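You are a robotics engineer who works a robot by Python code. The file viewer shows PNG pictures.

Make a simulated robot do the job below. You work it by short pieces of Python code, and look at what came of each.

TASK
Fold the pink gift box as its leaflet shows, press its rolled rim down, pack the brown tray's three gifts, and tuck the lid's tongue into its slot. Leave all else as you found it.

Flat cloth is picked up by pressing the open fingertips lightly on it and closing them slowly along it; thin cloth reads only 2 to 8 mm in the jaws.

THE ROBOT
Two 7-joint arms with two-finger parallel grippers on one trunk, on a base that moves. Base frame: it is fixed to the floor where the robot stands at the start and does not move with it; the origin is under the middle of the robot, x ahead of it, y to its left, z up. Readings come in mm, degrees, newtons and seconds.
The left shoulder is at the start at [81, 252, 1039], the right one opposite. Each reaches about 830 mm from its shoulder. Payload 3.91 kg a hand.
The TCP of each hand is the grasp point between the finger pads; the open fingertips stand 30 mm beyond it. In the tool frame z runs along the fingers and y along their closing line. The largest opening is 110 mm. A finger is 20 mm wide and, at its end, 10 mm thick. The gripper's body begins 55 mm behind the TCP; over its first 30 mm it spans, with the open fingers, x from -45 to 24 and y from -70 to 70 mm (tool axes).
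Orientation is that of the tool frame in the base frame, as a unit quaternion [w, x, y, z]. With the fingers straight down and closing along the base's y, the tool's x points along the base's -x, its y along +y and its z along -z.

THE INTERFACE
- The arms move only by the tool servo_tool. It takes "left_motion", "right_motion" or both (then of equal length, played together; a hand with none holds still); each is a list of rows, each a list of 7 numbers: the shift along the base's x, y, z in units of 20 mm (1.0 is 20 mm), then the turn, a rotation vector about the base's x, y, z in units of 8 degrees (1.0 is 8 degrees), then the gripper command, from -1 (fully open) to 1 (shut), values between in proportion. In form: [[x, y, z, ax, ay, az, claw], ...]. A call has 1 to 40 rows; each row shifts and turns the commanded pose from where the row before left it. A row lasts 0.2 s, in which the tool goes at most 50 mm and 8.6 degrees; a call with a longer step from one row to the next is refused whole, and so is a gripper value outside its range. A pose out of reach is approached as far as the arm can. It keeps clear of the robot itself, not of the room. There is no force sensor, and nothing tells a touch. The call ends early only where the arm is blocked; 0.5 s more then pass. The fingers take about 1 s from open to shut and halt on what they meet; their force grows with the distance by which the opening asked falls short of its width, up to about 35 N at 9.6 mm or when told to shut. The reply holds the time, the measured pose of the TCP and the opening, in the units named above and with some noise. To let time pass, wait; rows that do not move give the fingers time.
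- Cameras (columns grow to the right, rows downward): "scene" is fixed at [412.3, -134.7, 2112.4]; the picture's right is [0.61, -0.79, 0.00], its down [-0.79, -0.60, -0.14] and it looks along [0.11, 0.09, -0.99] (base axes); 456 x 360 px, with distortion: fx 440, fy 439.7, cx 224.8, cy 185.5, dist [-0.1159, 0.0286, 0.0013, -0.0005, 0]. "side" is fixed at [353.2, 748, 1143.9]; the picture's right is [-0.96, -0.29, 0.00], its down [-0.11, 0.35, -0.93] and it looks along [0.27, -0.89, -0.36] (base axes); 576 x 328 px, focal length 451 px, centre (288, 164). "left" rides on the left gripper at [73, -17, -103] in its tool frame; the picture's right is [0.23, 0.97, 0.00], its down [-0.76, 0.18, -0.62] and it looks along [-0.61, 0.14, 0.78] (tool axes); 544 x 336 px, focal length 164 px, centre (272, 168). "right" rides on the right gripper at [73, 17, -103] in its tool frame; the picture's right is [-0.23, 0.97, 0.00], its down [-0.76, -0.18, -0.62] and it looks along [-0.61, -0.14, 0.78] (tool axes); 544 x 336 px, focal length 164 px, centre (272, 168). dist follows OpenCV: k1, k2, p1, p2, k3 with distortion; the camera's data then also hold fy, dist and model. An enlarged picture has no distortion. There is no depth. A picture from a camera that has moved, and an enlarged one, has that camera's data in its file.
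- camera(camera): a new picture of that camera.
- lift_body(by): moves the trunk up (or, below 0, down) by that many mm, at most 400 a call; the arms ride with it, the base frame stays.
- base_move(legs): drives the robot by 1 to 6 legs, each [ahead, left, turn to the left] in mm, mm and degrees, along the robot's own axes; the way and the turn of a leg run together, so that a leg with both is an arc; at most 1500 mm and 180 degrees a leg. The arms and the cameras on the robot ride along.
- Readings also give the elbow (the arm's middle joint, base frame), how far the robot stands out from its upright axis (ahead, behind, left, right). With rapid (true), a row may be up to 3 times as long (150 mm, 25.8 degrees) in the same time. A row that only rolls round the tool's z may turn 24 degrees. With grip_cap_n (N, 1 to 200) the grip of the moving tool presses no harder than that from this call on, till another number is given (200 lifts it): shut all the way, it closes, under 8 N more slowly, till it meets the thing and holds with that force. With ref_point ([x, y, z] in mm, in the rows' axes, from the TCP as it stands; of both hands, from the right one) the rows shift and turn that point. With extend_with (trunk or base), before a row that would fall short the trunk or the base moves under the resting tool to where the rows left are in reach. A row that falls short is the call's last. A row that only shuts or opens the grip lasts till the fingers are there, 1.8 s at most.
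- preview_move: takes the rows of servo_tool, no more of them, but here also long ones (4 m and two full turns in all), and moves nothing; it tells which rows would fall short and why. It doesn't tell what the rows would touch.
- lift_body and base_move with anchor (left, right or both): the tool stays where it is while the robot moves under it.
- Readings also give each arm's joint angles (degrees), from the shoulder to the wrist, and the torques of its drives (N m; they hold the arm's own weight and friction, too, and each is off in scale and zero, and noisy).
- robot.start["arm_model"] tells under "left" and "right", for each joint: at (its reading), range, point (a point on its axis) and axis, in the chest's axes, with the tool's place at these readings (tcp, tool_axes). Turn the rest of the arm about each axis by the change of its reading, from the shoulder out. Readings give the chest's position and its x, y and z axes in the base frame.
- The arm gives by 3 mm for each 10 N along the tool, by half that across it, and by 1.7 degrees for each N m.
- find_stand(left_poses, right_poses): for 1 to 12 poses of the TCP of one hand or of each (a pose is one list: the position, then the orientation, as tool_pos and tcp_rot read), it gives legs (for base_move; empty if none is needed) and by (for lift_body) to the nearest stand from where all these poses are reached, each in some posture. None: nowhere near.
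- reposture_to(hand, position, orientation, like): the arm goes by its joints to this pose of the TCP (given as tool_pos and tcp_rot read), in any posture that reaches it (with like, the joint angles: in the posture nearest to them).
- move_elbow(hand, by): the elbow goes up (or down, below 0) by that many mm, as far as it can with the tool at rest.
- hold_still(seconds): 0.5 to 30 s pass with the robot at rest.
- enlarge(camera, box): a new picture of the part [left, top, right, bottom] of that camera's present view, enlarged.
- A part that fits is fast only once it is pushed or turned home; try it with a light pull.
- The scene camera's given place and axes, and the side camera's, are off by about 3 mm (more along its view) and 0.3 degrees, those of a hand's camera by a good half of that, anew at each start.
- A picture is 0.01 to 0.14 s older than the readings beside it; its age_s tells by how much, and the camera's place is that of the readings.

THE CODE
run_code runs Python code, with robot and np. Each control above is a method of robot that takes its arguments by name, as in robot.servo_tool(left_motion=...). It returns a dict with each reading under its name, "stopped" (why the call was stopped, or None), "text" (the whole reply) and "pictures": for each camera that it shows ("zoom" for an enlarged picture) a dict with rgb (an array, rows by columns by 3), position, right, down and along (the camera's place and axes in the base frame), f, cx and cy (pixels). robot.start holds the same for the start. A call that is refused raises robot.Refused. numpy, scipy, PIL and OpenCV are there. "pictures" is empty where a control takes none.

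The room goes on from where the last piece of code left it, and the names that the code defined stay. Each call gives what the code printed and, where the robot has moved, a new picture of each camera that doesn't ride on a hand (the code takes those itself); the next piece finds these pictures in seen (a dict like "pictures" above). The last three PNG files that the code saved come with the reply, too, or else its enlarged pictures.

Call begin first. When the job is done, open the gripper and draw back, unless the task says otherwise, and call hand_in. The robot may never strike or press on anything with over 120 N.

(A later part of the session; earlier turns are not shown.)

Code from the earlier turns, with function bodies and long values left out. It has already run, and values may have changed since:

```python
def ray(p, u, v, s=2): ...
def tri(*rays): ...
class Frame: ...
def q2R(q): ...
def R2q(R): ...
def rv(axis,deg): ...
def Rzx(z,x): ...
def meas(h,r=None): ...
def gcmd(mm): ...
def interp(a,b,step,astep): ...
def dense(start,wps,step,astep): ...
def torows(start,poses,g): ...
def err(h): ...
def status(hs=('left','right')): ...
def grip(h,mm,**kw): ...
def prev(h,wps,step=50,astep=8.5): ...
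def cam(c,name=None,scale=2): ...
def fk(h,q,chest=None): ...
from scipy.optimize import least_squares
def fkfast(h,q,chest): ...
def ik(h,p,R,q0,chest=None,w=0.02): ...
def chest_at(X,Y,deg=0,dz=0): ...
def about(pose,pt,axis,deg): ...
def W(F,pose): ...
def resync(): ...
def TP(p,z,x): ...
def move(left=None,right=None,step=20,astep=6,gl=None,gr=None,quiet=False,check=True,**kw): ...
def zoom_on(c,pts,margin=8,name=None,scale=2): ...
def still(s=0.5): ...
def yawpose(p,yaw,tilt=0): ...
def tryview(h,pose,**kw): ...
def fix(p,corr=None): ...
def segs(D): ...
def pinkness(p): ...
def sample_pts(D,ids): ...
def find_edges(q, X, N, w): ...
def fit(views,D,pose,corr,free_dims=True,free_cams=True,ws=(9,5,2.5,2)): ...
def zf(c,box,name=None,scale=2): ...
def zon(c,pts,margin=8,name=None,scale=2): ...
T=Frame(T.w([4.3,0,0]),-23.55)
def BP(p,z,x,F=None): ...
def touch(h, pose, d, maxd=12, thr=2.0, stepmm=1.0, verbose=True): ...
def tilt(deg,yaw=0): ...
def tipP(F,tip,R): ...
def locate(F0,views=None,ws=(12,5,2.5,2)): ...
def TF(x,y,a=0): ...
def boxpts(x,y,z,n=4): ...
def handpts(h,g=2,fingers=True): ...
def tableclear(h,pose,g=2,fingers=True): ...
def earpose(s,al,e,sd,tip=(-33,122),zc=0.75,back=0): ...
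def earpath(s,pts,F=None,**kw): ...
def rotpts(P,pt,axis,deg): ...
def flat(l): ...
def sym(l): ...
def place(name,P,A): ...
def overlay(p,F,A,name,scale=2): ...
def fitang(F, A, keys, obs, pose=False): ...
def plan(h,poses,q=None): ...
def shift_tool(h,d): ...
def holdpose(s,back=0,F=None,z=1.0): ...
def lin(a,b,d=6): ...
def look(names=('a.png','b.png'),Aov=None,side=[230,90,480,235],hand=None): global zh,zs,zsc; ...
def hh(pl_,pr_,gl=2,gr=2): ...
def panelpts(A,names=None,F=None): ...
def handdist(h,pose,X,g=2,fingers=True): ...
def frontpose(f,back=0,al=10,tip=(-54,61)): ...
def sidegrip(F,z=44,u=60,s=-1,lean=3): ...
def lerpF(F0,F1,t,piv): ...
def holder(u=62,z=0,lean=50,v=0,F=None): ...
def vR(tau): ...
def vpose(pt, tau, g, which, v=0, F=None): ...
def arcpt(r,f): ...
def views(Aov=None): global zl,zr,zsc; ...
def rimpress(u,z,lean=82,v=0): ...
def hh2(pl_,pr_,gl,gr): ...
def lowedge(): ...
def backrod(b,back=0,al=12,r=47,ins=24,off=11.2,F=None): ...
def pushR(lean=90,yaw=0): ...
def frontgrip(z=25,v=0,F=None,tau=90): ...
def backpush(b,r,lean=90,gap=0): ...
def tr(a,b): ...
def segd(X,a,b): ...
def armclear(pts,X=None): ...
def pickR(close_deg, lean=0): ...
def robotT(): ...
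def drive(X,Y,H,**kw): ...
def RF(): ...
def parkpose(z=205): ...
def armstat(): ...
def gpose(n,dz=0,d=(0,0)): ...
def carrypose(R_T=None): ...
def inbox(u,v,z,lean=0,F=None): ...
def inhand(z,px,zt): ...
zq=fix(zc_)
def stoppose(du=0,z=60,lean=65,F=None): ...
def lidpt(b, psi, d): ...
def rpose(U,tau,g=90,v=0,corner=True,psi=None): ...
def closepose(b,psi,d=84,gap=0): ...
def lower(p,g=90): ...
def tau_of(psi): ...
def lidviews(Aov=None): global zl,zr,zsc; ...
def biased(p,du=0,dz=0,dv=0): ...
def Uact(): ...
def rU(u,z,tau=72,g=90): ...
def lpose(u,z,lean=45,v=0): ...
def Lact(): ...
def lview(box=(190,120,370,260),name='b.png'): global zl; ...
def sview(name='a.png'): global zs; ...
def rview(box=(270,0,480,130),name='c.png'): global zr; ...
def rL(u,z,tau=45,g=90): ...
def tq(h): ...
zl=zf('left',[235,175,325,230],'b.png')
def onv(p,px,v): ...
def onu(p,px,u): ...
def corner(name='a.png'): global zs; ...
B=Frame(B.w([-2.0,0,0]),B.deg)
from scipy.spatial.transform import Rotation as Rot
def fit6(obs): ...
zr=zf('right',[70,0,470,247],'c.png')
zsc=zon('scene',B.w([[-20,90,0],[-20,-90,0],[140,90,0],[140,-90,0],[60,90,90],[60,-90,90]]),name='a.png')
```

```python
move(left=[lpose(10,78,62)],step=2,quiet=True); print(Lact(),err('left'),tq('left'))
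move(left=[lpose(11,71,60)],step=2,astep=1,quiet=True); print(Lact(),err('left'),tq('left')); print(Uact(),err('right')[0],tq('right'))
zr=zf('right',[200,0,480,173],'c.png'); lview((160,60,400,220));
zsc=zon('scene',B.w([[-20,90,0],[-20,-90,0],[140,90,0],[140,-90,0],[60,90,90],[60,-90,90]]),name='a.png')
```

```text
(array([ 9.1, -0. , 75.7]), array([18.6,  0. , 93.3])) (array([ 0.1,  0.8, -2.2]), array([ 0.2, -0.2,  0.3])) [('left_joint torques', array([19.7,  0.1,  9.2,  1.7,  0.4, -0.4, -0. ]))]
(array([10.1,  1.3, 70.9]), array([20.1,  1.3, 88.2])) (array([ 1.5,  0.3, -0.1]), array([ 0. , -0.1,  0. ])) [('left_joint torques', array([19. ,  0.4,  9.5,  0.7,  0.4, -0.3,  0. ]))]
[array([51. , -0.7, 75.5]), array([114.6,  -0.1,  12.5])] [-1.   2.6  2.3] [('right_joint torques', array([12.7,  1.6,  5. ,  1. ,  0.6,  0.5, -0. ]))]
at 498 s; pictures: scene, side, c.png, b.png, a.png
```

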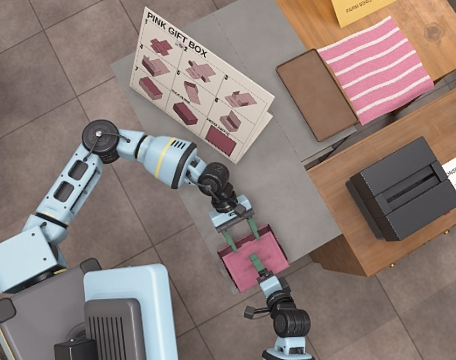

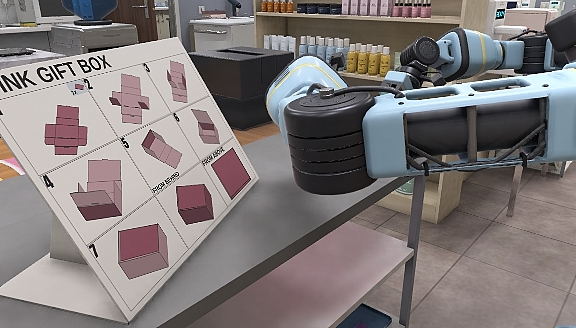

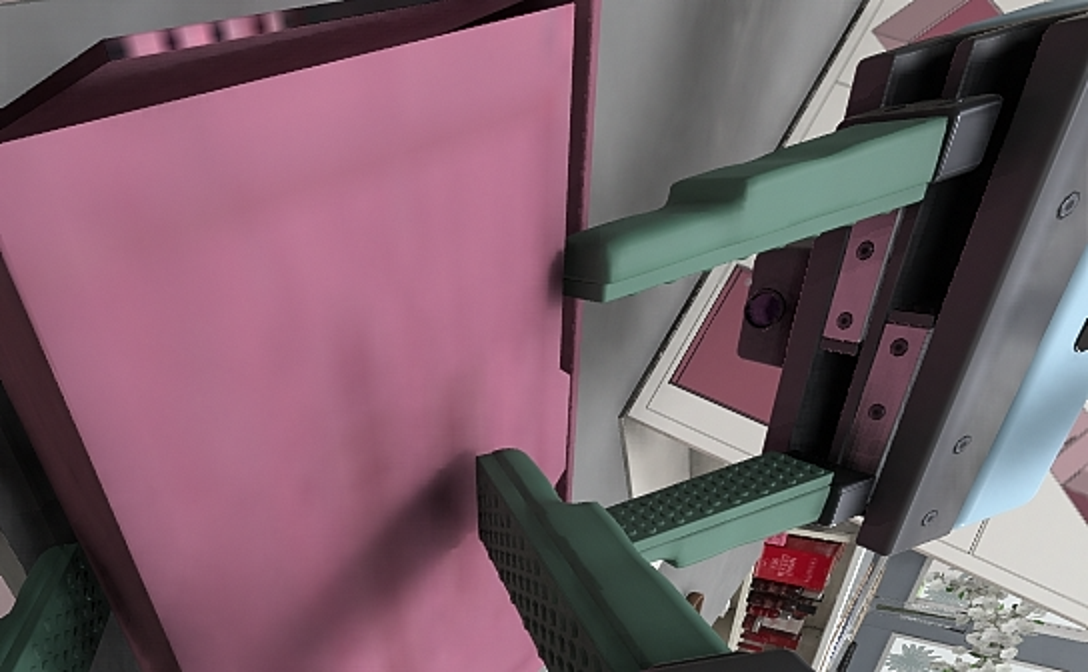

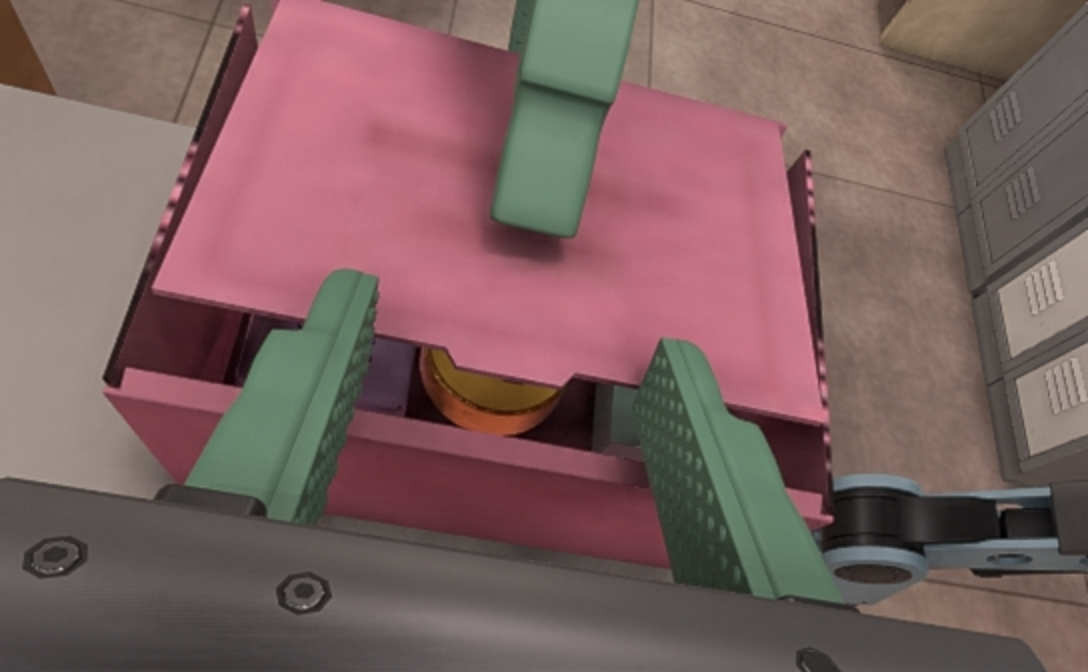

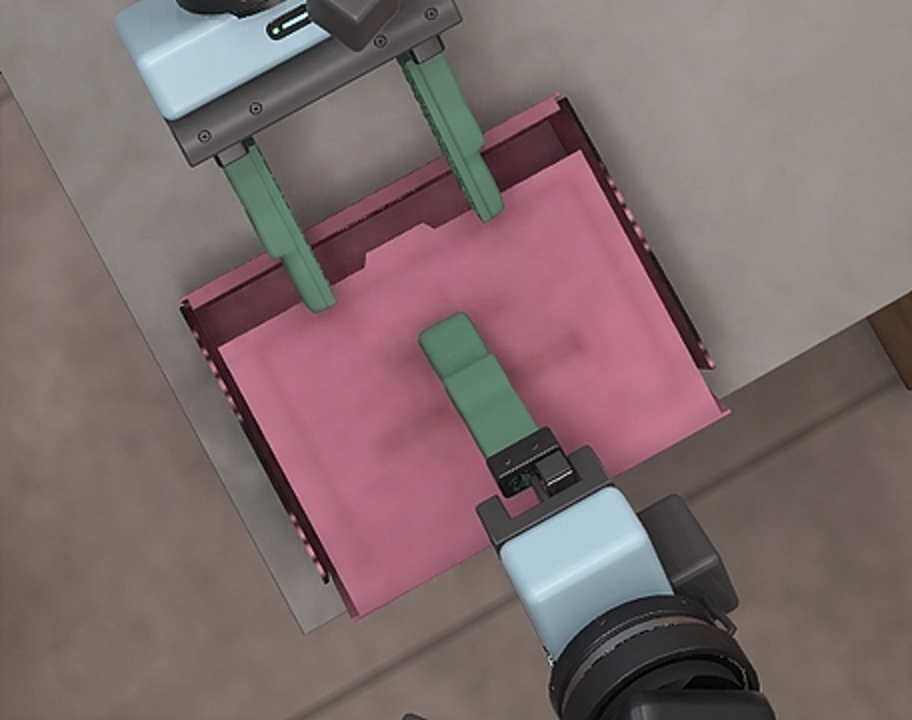

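```python
move(left=[lpose(6,68.5,56)],step=2,astep=1.5,quiet=True); print(Lact(),err('left'),tq('left')); print(Uact(),err('right')[0],tq('right'))
zr=zf('right',[200,0,480,173],'c.png'); lview((160,60,400,220));
zsc=zon('scene',B.w([[-20,90,0],[-20,-90,0],[140,90,0],[140,-90,0],[60,90,90],[60,-90,90]]),name='a.png')
```

```text
(array([ 4.9,  0.4, 66.7]), array([16.1,  0.4, 83.3])) (array([ 0.9,  0.8, -1.8]), array([ 0.1,  0.1, -0.1])) [('left_joint torques', array([20.3,  1.1,  9.2,  1.3,  0.3, -0.5,  0.1]))]
[array([51. , -0.7, 75.6]), array([114.6,  -0.1,  12.6])] [-1.   2.6  2.4] [('right_joint torques', array([13. ,  1.3,  4.8,  1. ,  0.5,  0.5,  0. ]))]
at 499 s; pictures: scene, side, c.png, b.png, a.png
```

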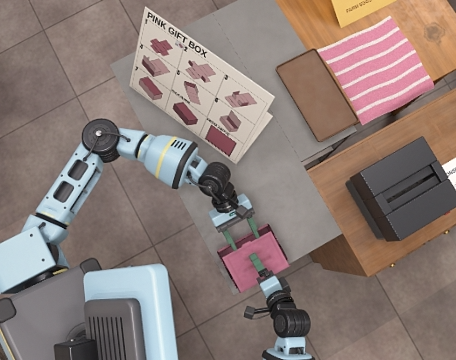

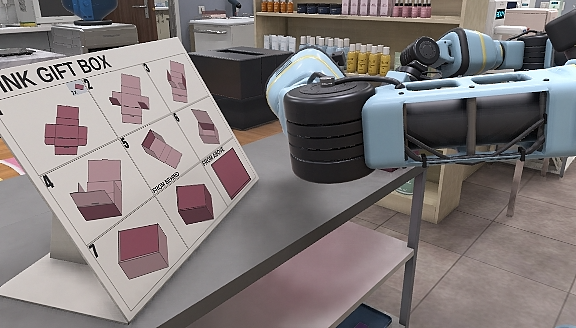

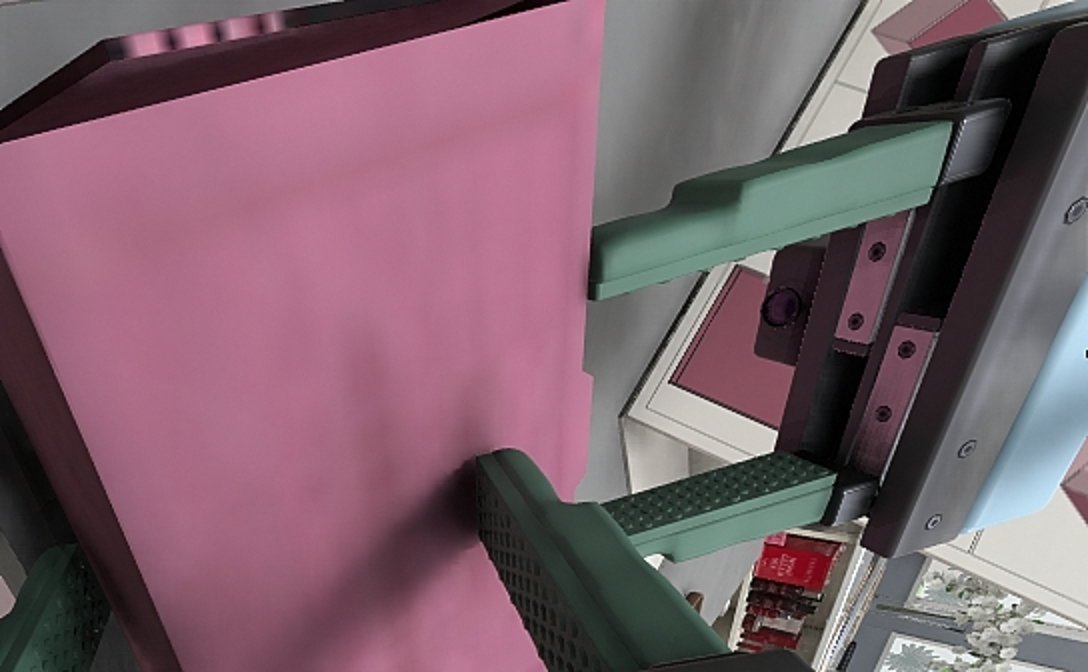

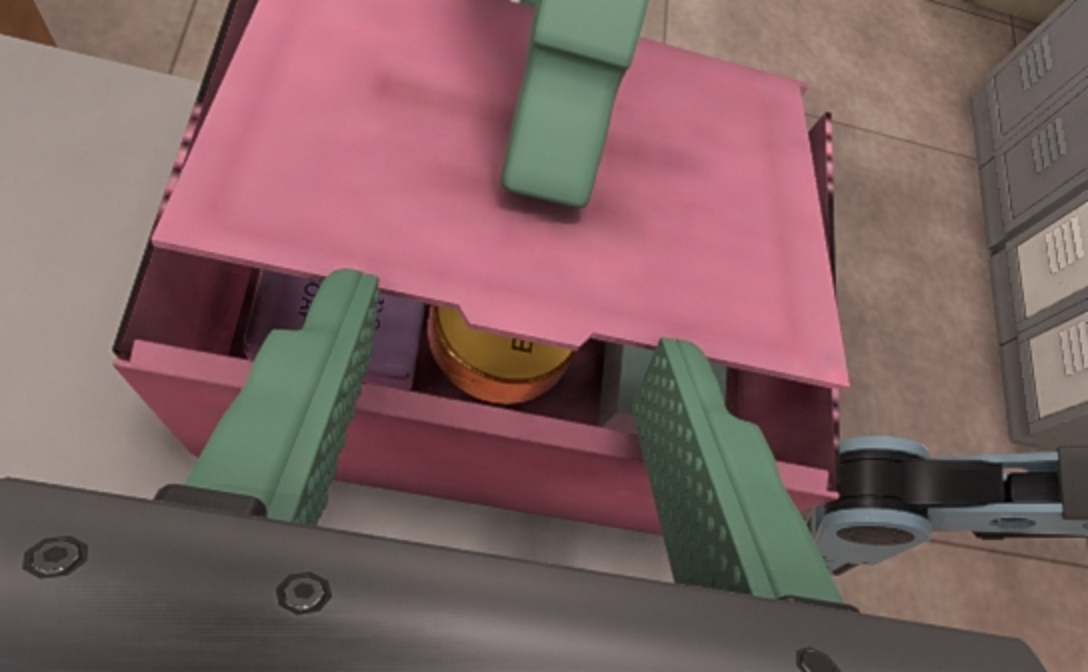

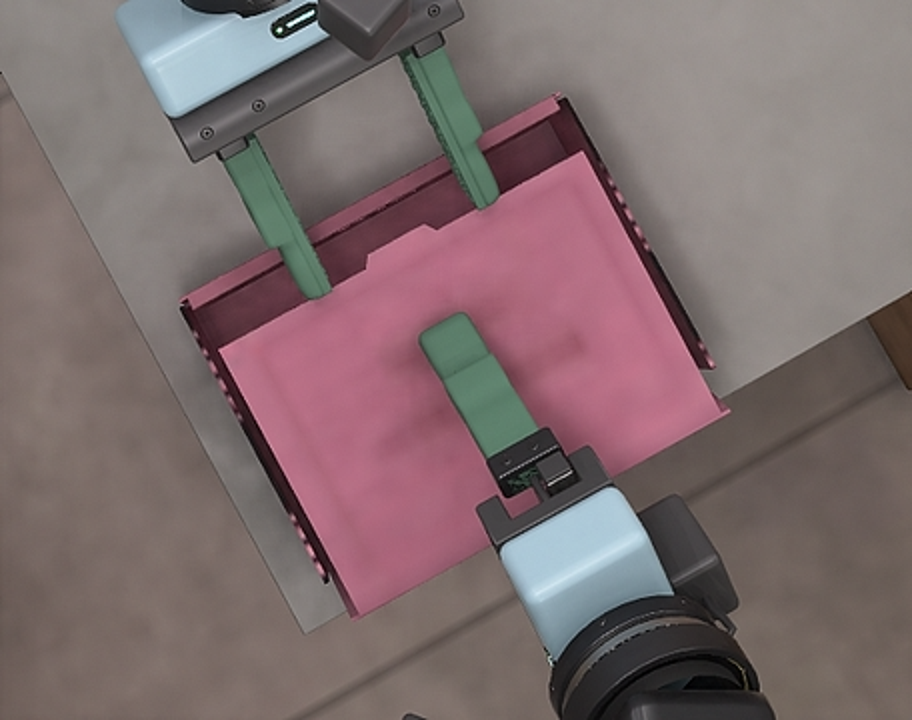

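```python
B=Frame(B.w([-4.7,0,0]),B.deg); print(T.l(B.o), Lact(), Uact())
move(left=[lpose(-2,77,56),lpose(-24,80,60),stoppose(-14,58),stoppose(-3,58)],step=6,astep=3,quiet=True); print(Lact(),err('left'))
zr=zf('right',[70,0,470,247],'c.png'); lview((150,20,400,200));
zsc=zon('scene',B.w([[-20,90,0],[-20,-90,0],[140,90,0],[140,-90,0],[60,90,90],[60,-90,90]]),name='a.png')
```

```text
[101.7 -46.2   0. ] (array([ 9.6,  0.4, 66.7]), array([20.8,  0.4, 83.3])) [array([55.7, -0.7, 75.6]), array([119.3,  -0.1,  12.6])]
(array([-16. ,   1. ,  37.8]), array([-7.4,  1.1, 55.9])) (array([ 1.5,  0.9, -1.9]), array([ 0.4, -0.1,  0.1]))
at 502 s; pictures: scene, side, c.png, b.png, a.png
```

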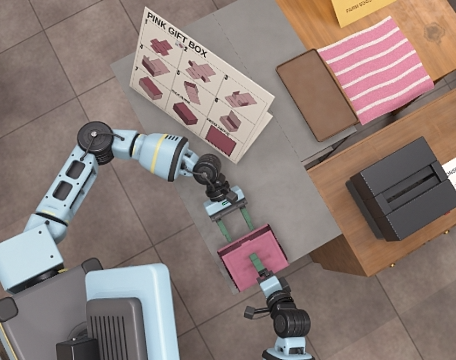

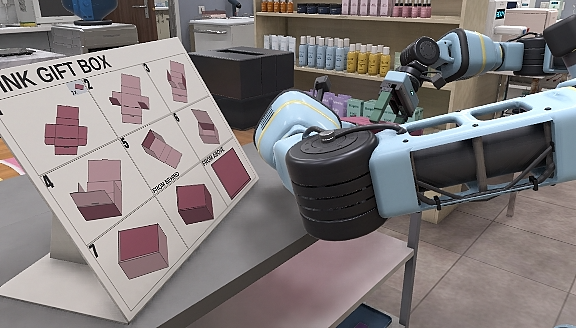

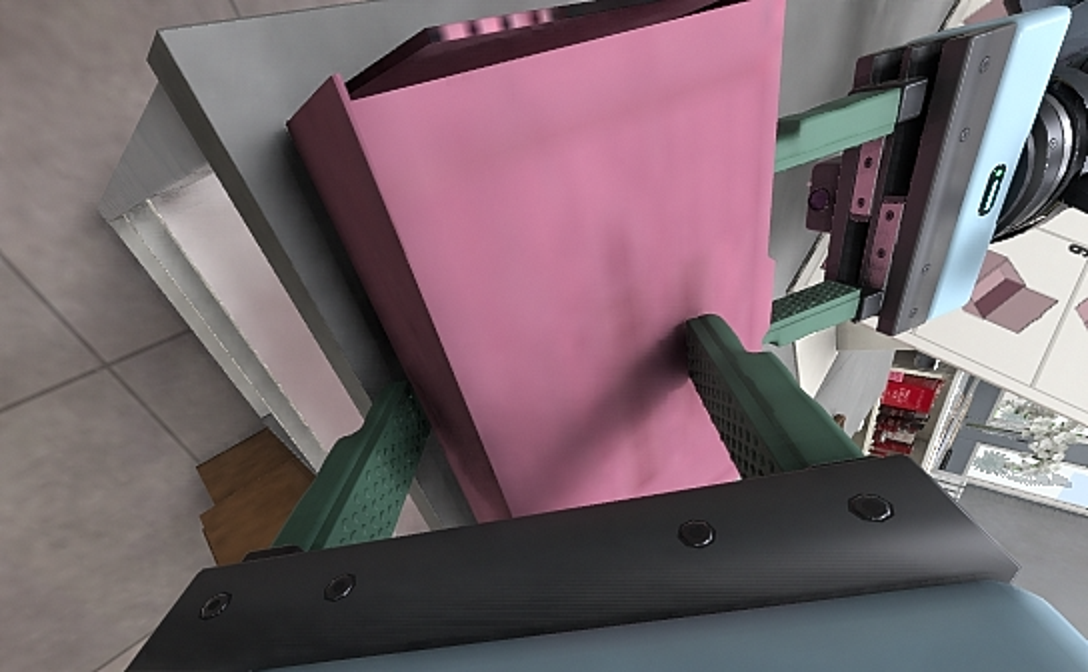

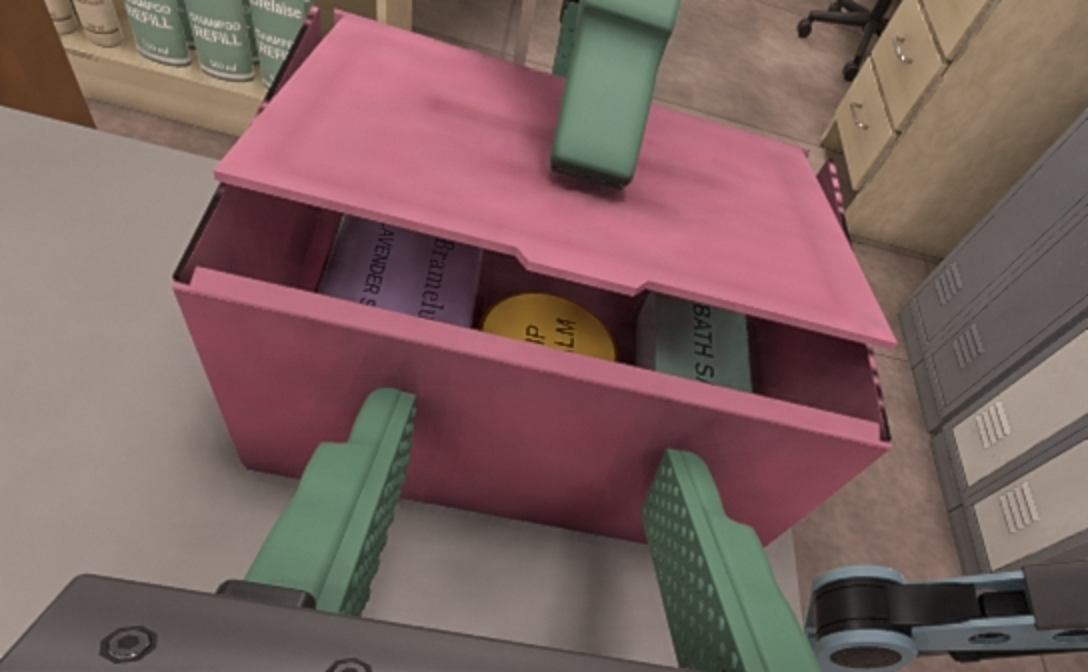

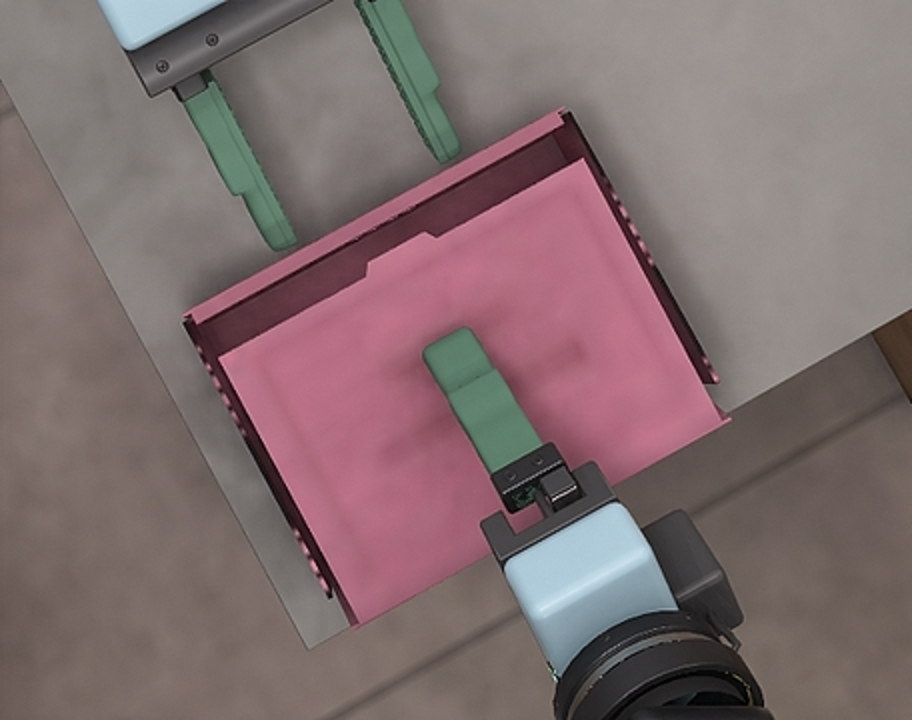

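```python
move(left=[stoppose(1.5,60)],step=2,quiet=True); print(Lact(),err('left'))
def rU2(u,z,tau,g=90): return biased(rpose((u,z),tau,g),1.5,-2.0,1.0)
move(right=[rU2(54,72,52),rU2(52,68,60)],step=2,astep=1.5,quiet=True); print(Uact(),err('right')[0],tq('right'))
def v3():
    global zr,zsc
    zr=zf('right',[260,0,460,160],'c.png'); lview((150,20,400,200))
    zsc=zon('scene',B.w([[-20,90,0],[-20,-90,0],[140,90,0],[140,-90,0],[60,90,90],[60,-90,90]]),name='a.png')
v3()
```

```text
(array([-11.8,   0.3,  39.6]), array([-3.2,  0.3, 57.6])) (array([ 1. ,  1.5, -2.1]), array([ 0.5, -0.2,  0.1]))
[array([51.3,  0.1, 67.4]), array([128.9,   0.2,  22.9])] [0.2 2.6 1.7] [('right_joint torques', array([13.1,  1. ,  4.5, -0.1,  0.2,  0.2,  0. ]))]
at 506 s; pictures: scene, side, c.png, b.png, a.png
```

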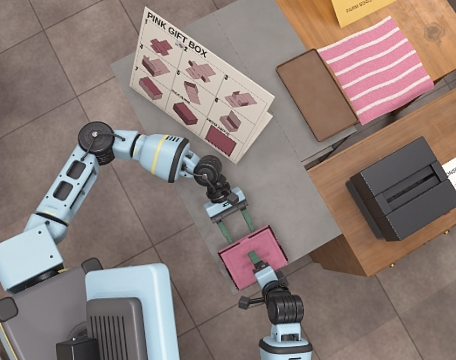

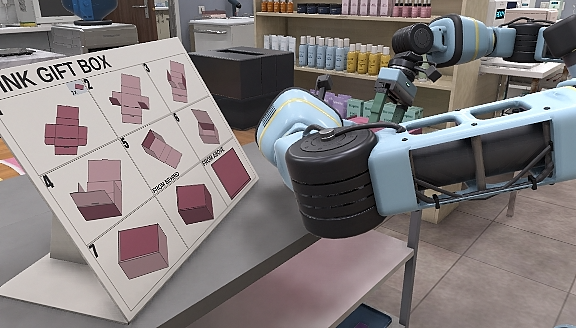

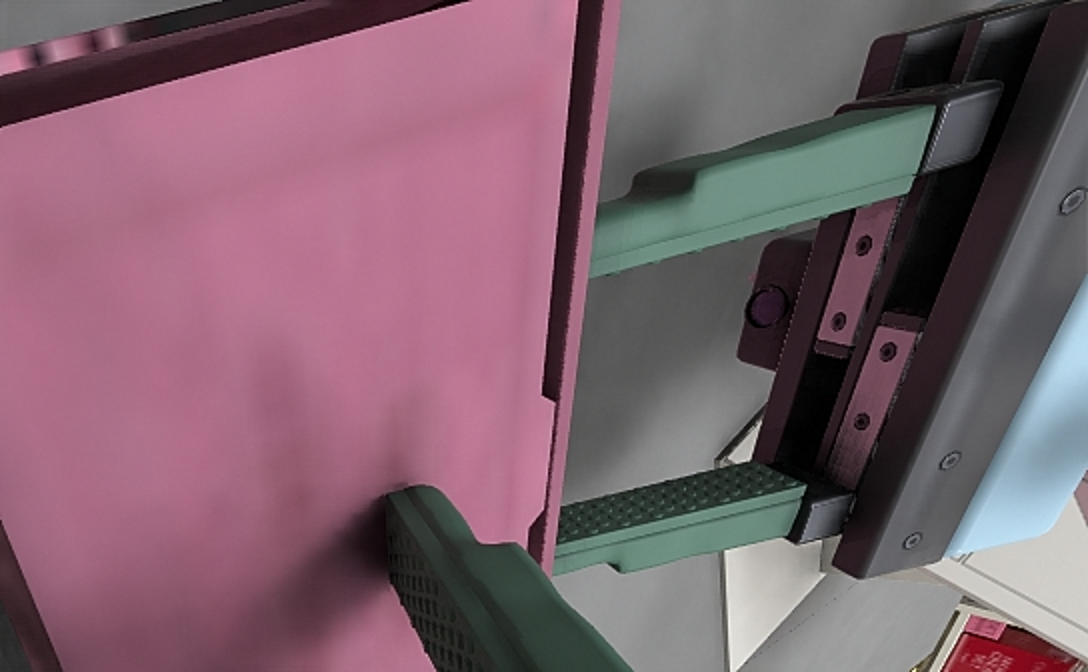

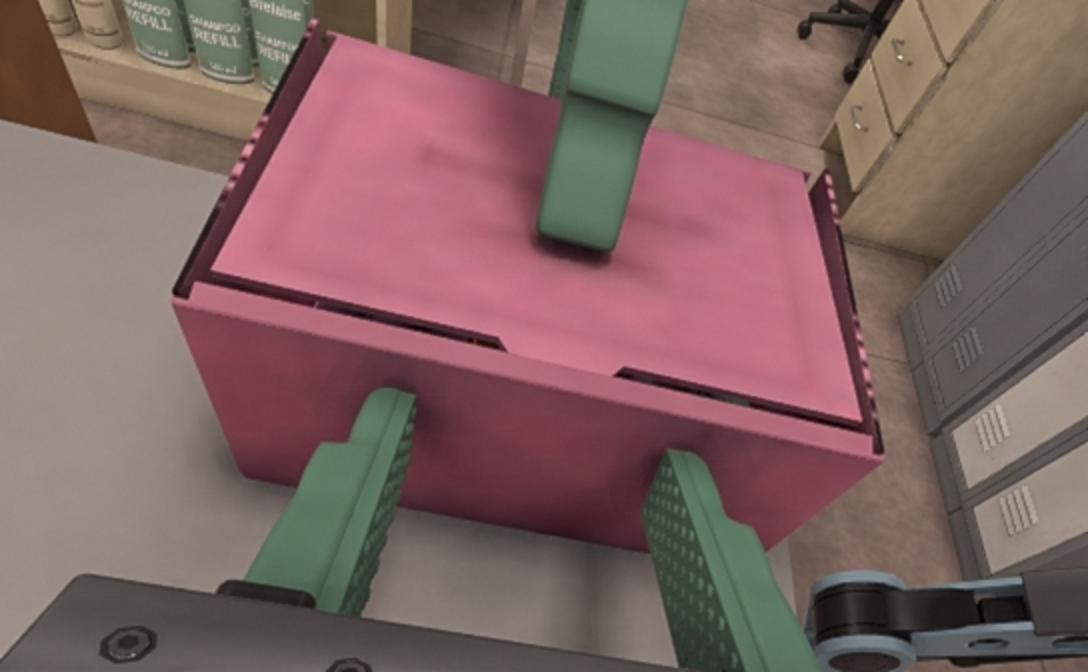

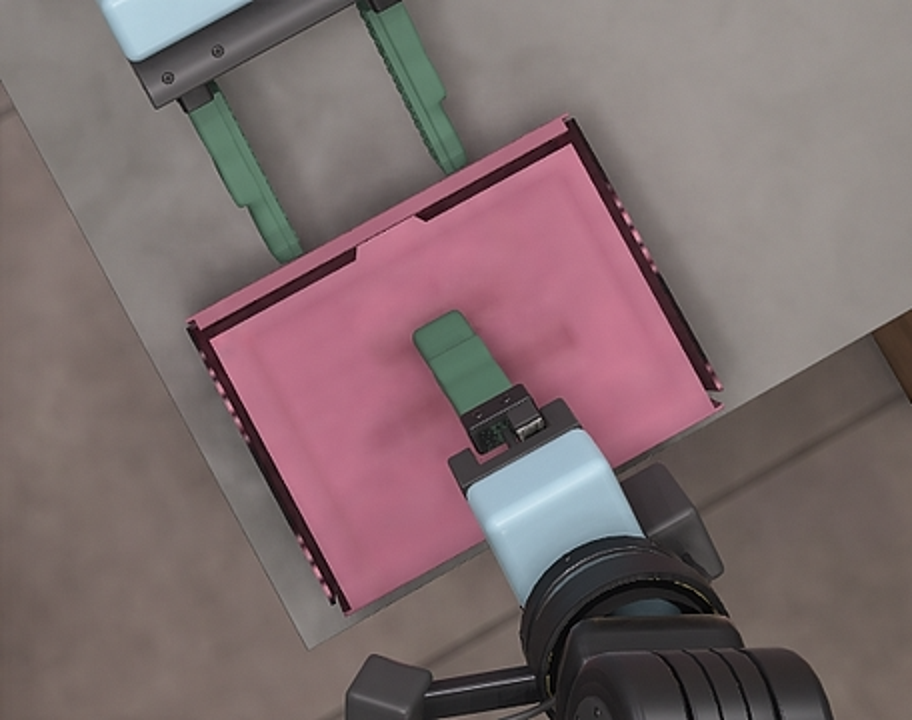

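```python
move(right=[rU2(48,64.5,63)],step=1,astep=0.8,quiet=True); print(Uact(),err('right')[0],tq('right')); print(Lact(),err('left'))
v3()
```

```text
[array([46.6, -0.9, 64.9]), array([126.4,  -1.1,  24.4])] [-0.6  3.6  2.6] [('right_joint torques', array([13.3,  1. ,  4.5, -0.2,  0.2,  0.3,  0. ]))]
(array([-9.3,  0.8, 40.3]), array([-0.7,  0.8, 58.3])) (array([ 0.4, -1. , -1.4]), array([ 0.4, -0.1,  0.2]))
at 507 s; pictures: scene, side, c.png, b.png, a.png
```

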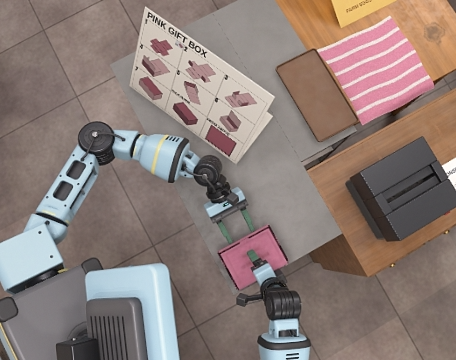

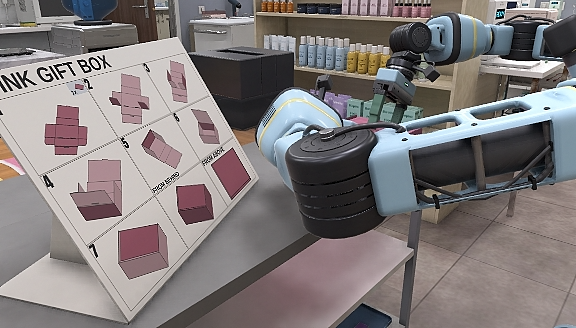

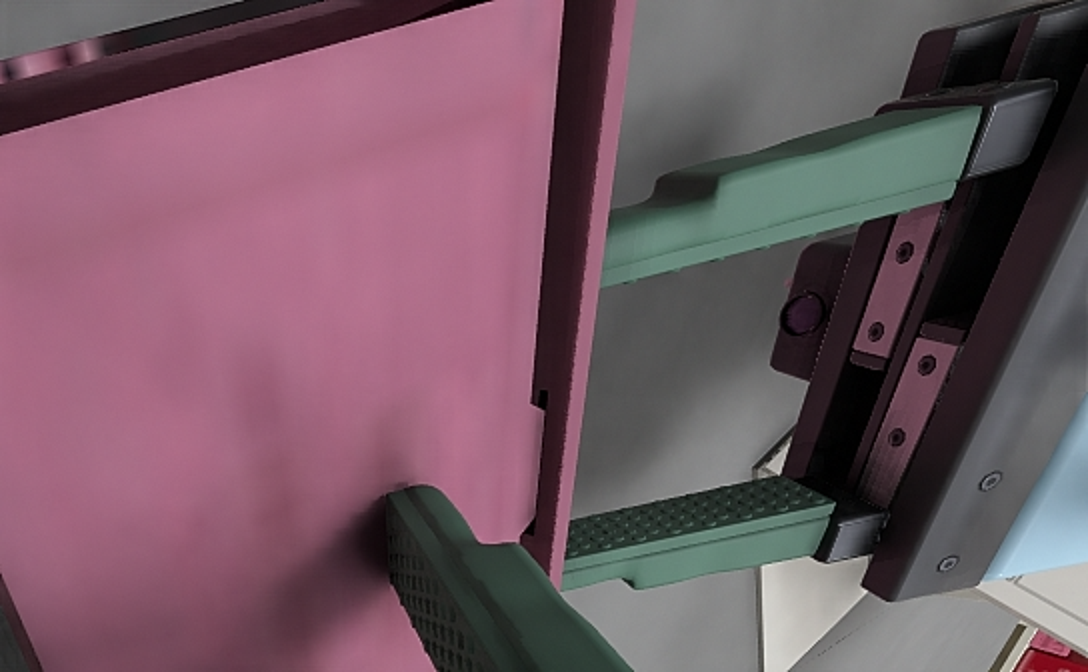

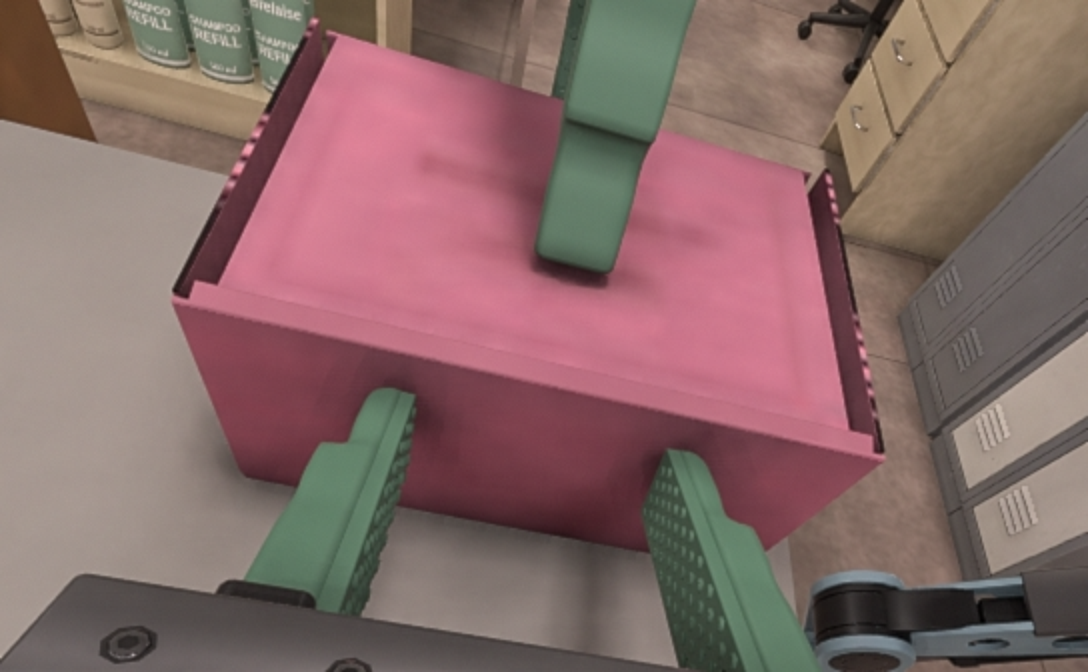

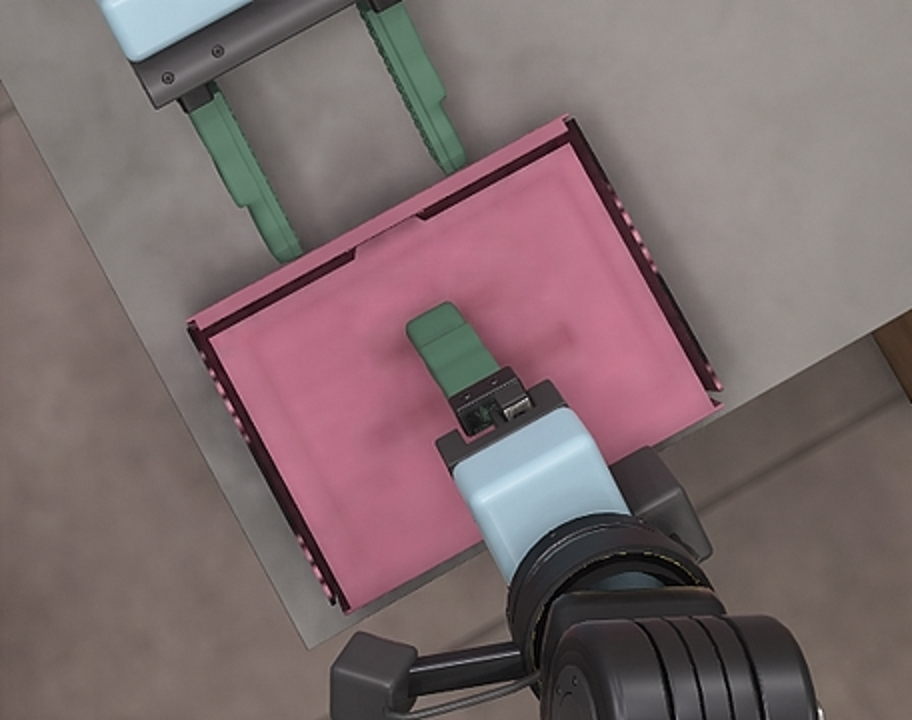

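```python
def slotview(name='c.png'):
    global zq
    zq=zon('right',B.w([[5,-26,58],[5,26,58],[0,-26,72],[0,26,72],[20,0,62]]),margin=1,name=name); print(zq['f'])
slotview()
```

```text
947.9
at 507 s; pictures: c.png
```

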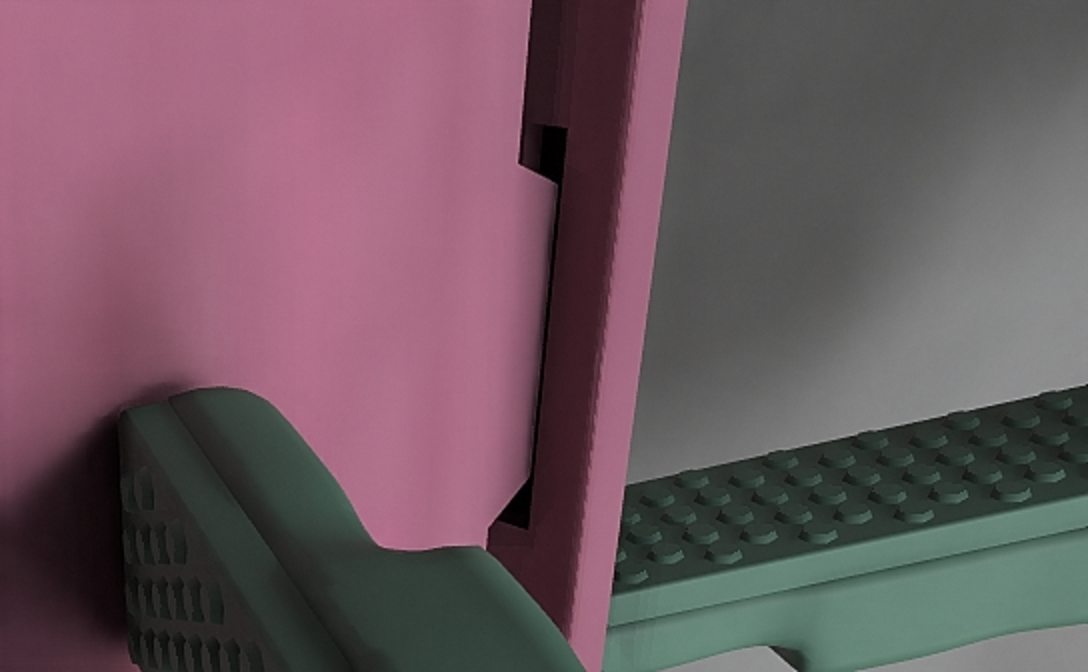

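```python
move(right=[rU2(45,63.3,65)],step=1,astep=0.8,quiet=True); print(Uact(),err('right')[0],tq('right')); print(Lact(),err('left'))
v3(); slotview()
```

```text
[array([43.8, -1.6, 64.2]), array([124.9,  -1.7,  26.1])] [-1.3  3.7  2.8] [('right_joint torques', array([12.5,  1.8,  4.3, -0.1,  0. ,  0.1, -0. ]))]
(array([-9.2,  0.6, 40.5]), array([-0.6,  0.7, 58.5])) (array([ 0.2, -1. , -1.2]), array([ 0.4, -0.1,  0.2]))
947.9
at 509 s; pictures: scene, side, b.png, a.png, c.png
```

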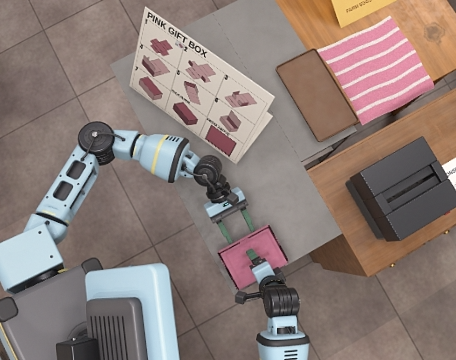

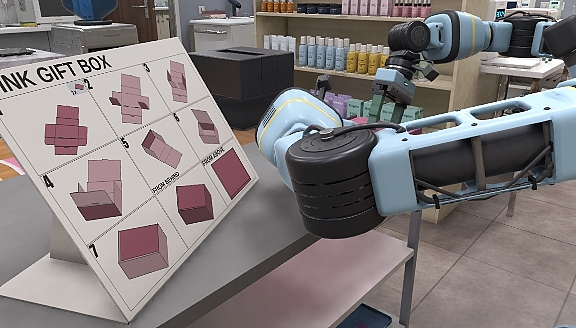

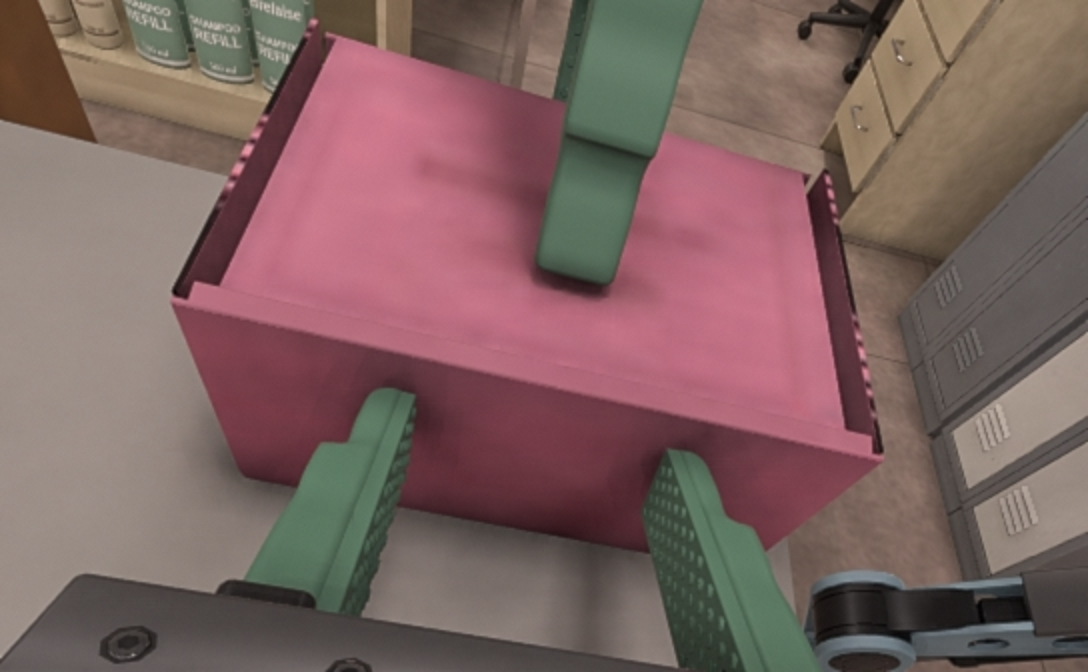

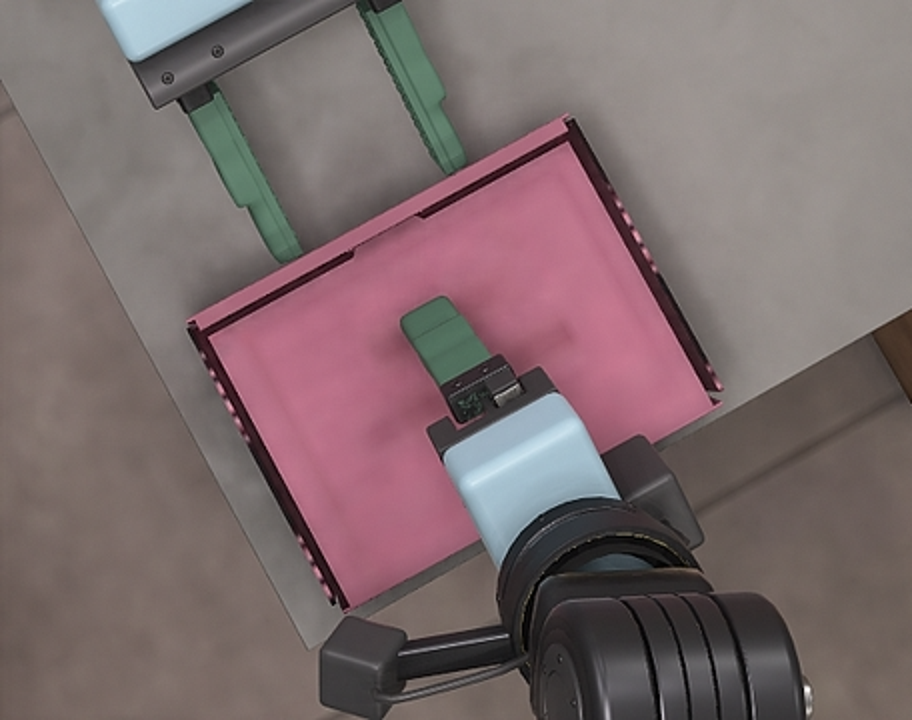

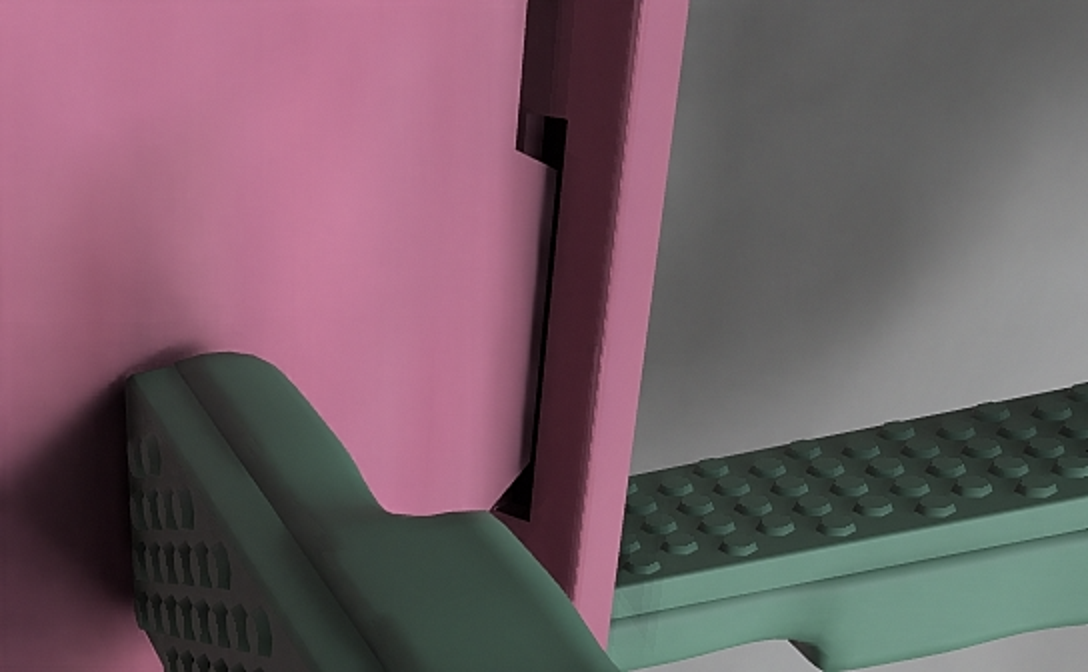

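```python
move(right=[rU2(39,63.8,74)],step=1.5,astep=1.2,quiet=True); print(Uact(),err('right')[0],tq('right'))
move(right=[rU2(31,64,75)],step=1.2,astep=1.2,quiet=True); print(Uact(),err('right')[0],tq('right')); print(Lact(),err('left'),tq('left'))
v3(); slotview()
```

```text
[array([39.4,  0.2, 63.9]), array([125.5,   0.2,  39.2])] [-0.3  1.5  2.2] [('right_joint torques', array([13.7,  0.5,  4.4, -0.7,  0.2,  0.2, -0. ]))]
[array([31.1, -0.5, 64. ]), array([118.2,  -0.6,  41. ])] [-0.8  1.9  2.2] [('right_joint torques', array([14.5, -1.6,  5.3, -0.4,  0.4,  0.7,  0.1]))]
(array([-11. ,  -0.6,  39. ]), array([-2.4, -0.5, 57. ])) (array([-0.2,  1.1, -2.7]), array([ 0.5, -0.1,  0.2])) [('left_joint torques', array([19.3,  0.3,  9. ,  2.3,  0.6, -0.3,  0.1]))]
901.3
at 512 s; pictures: scene, side, b.png, a.png, c.png
```

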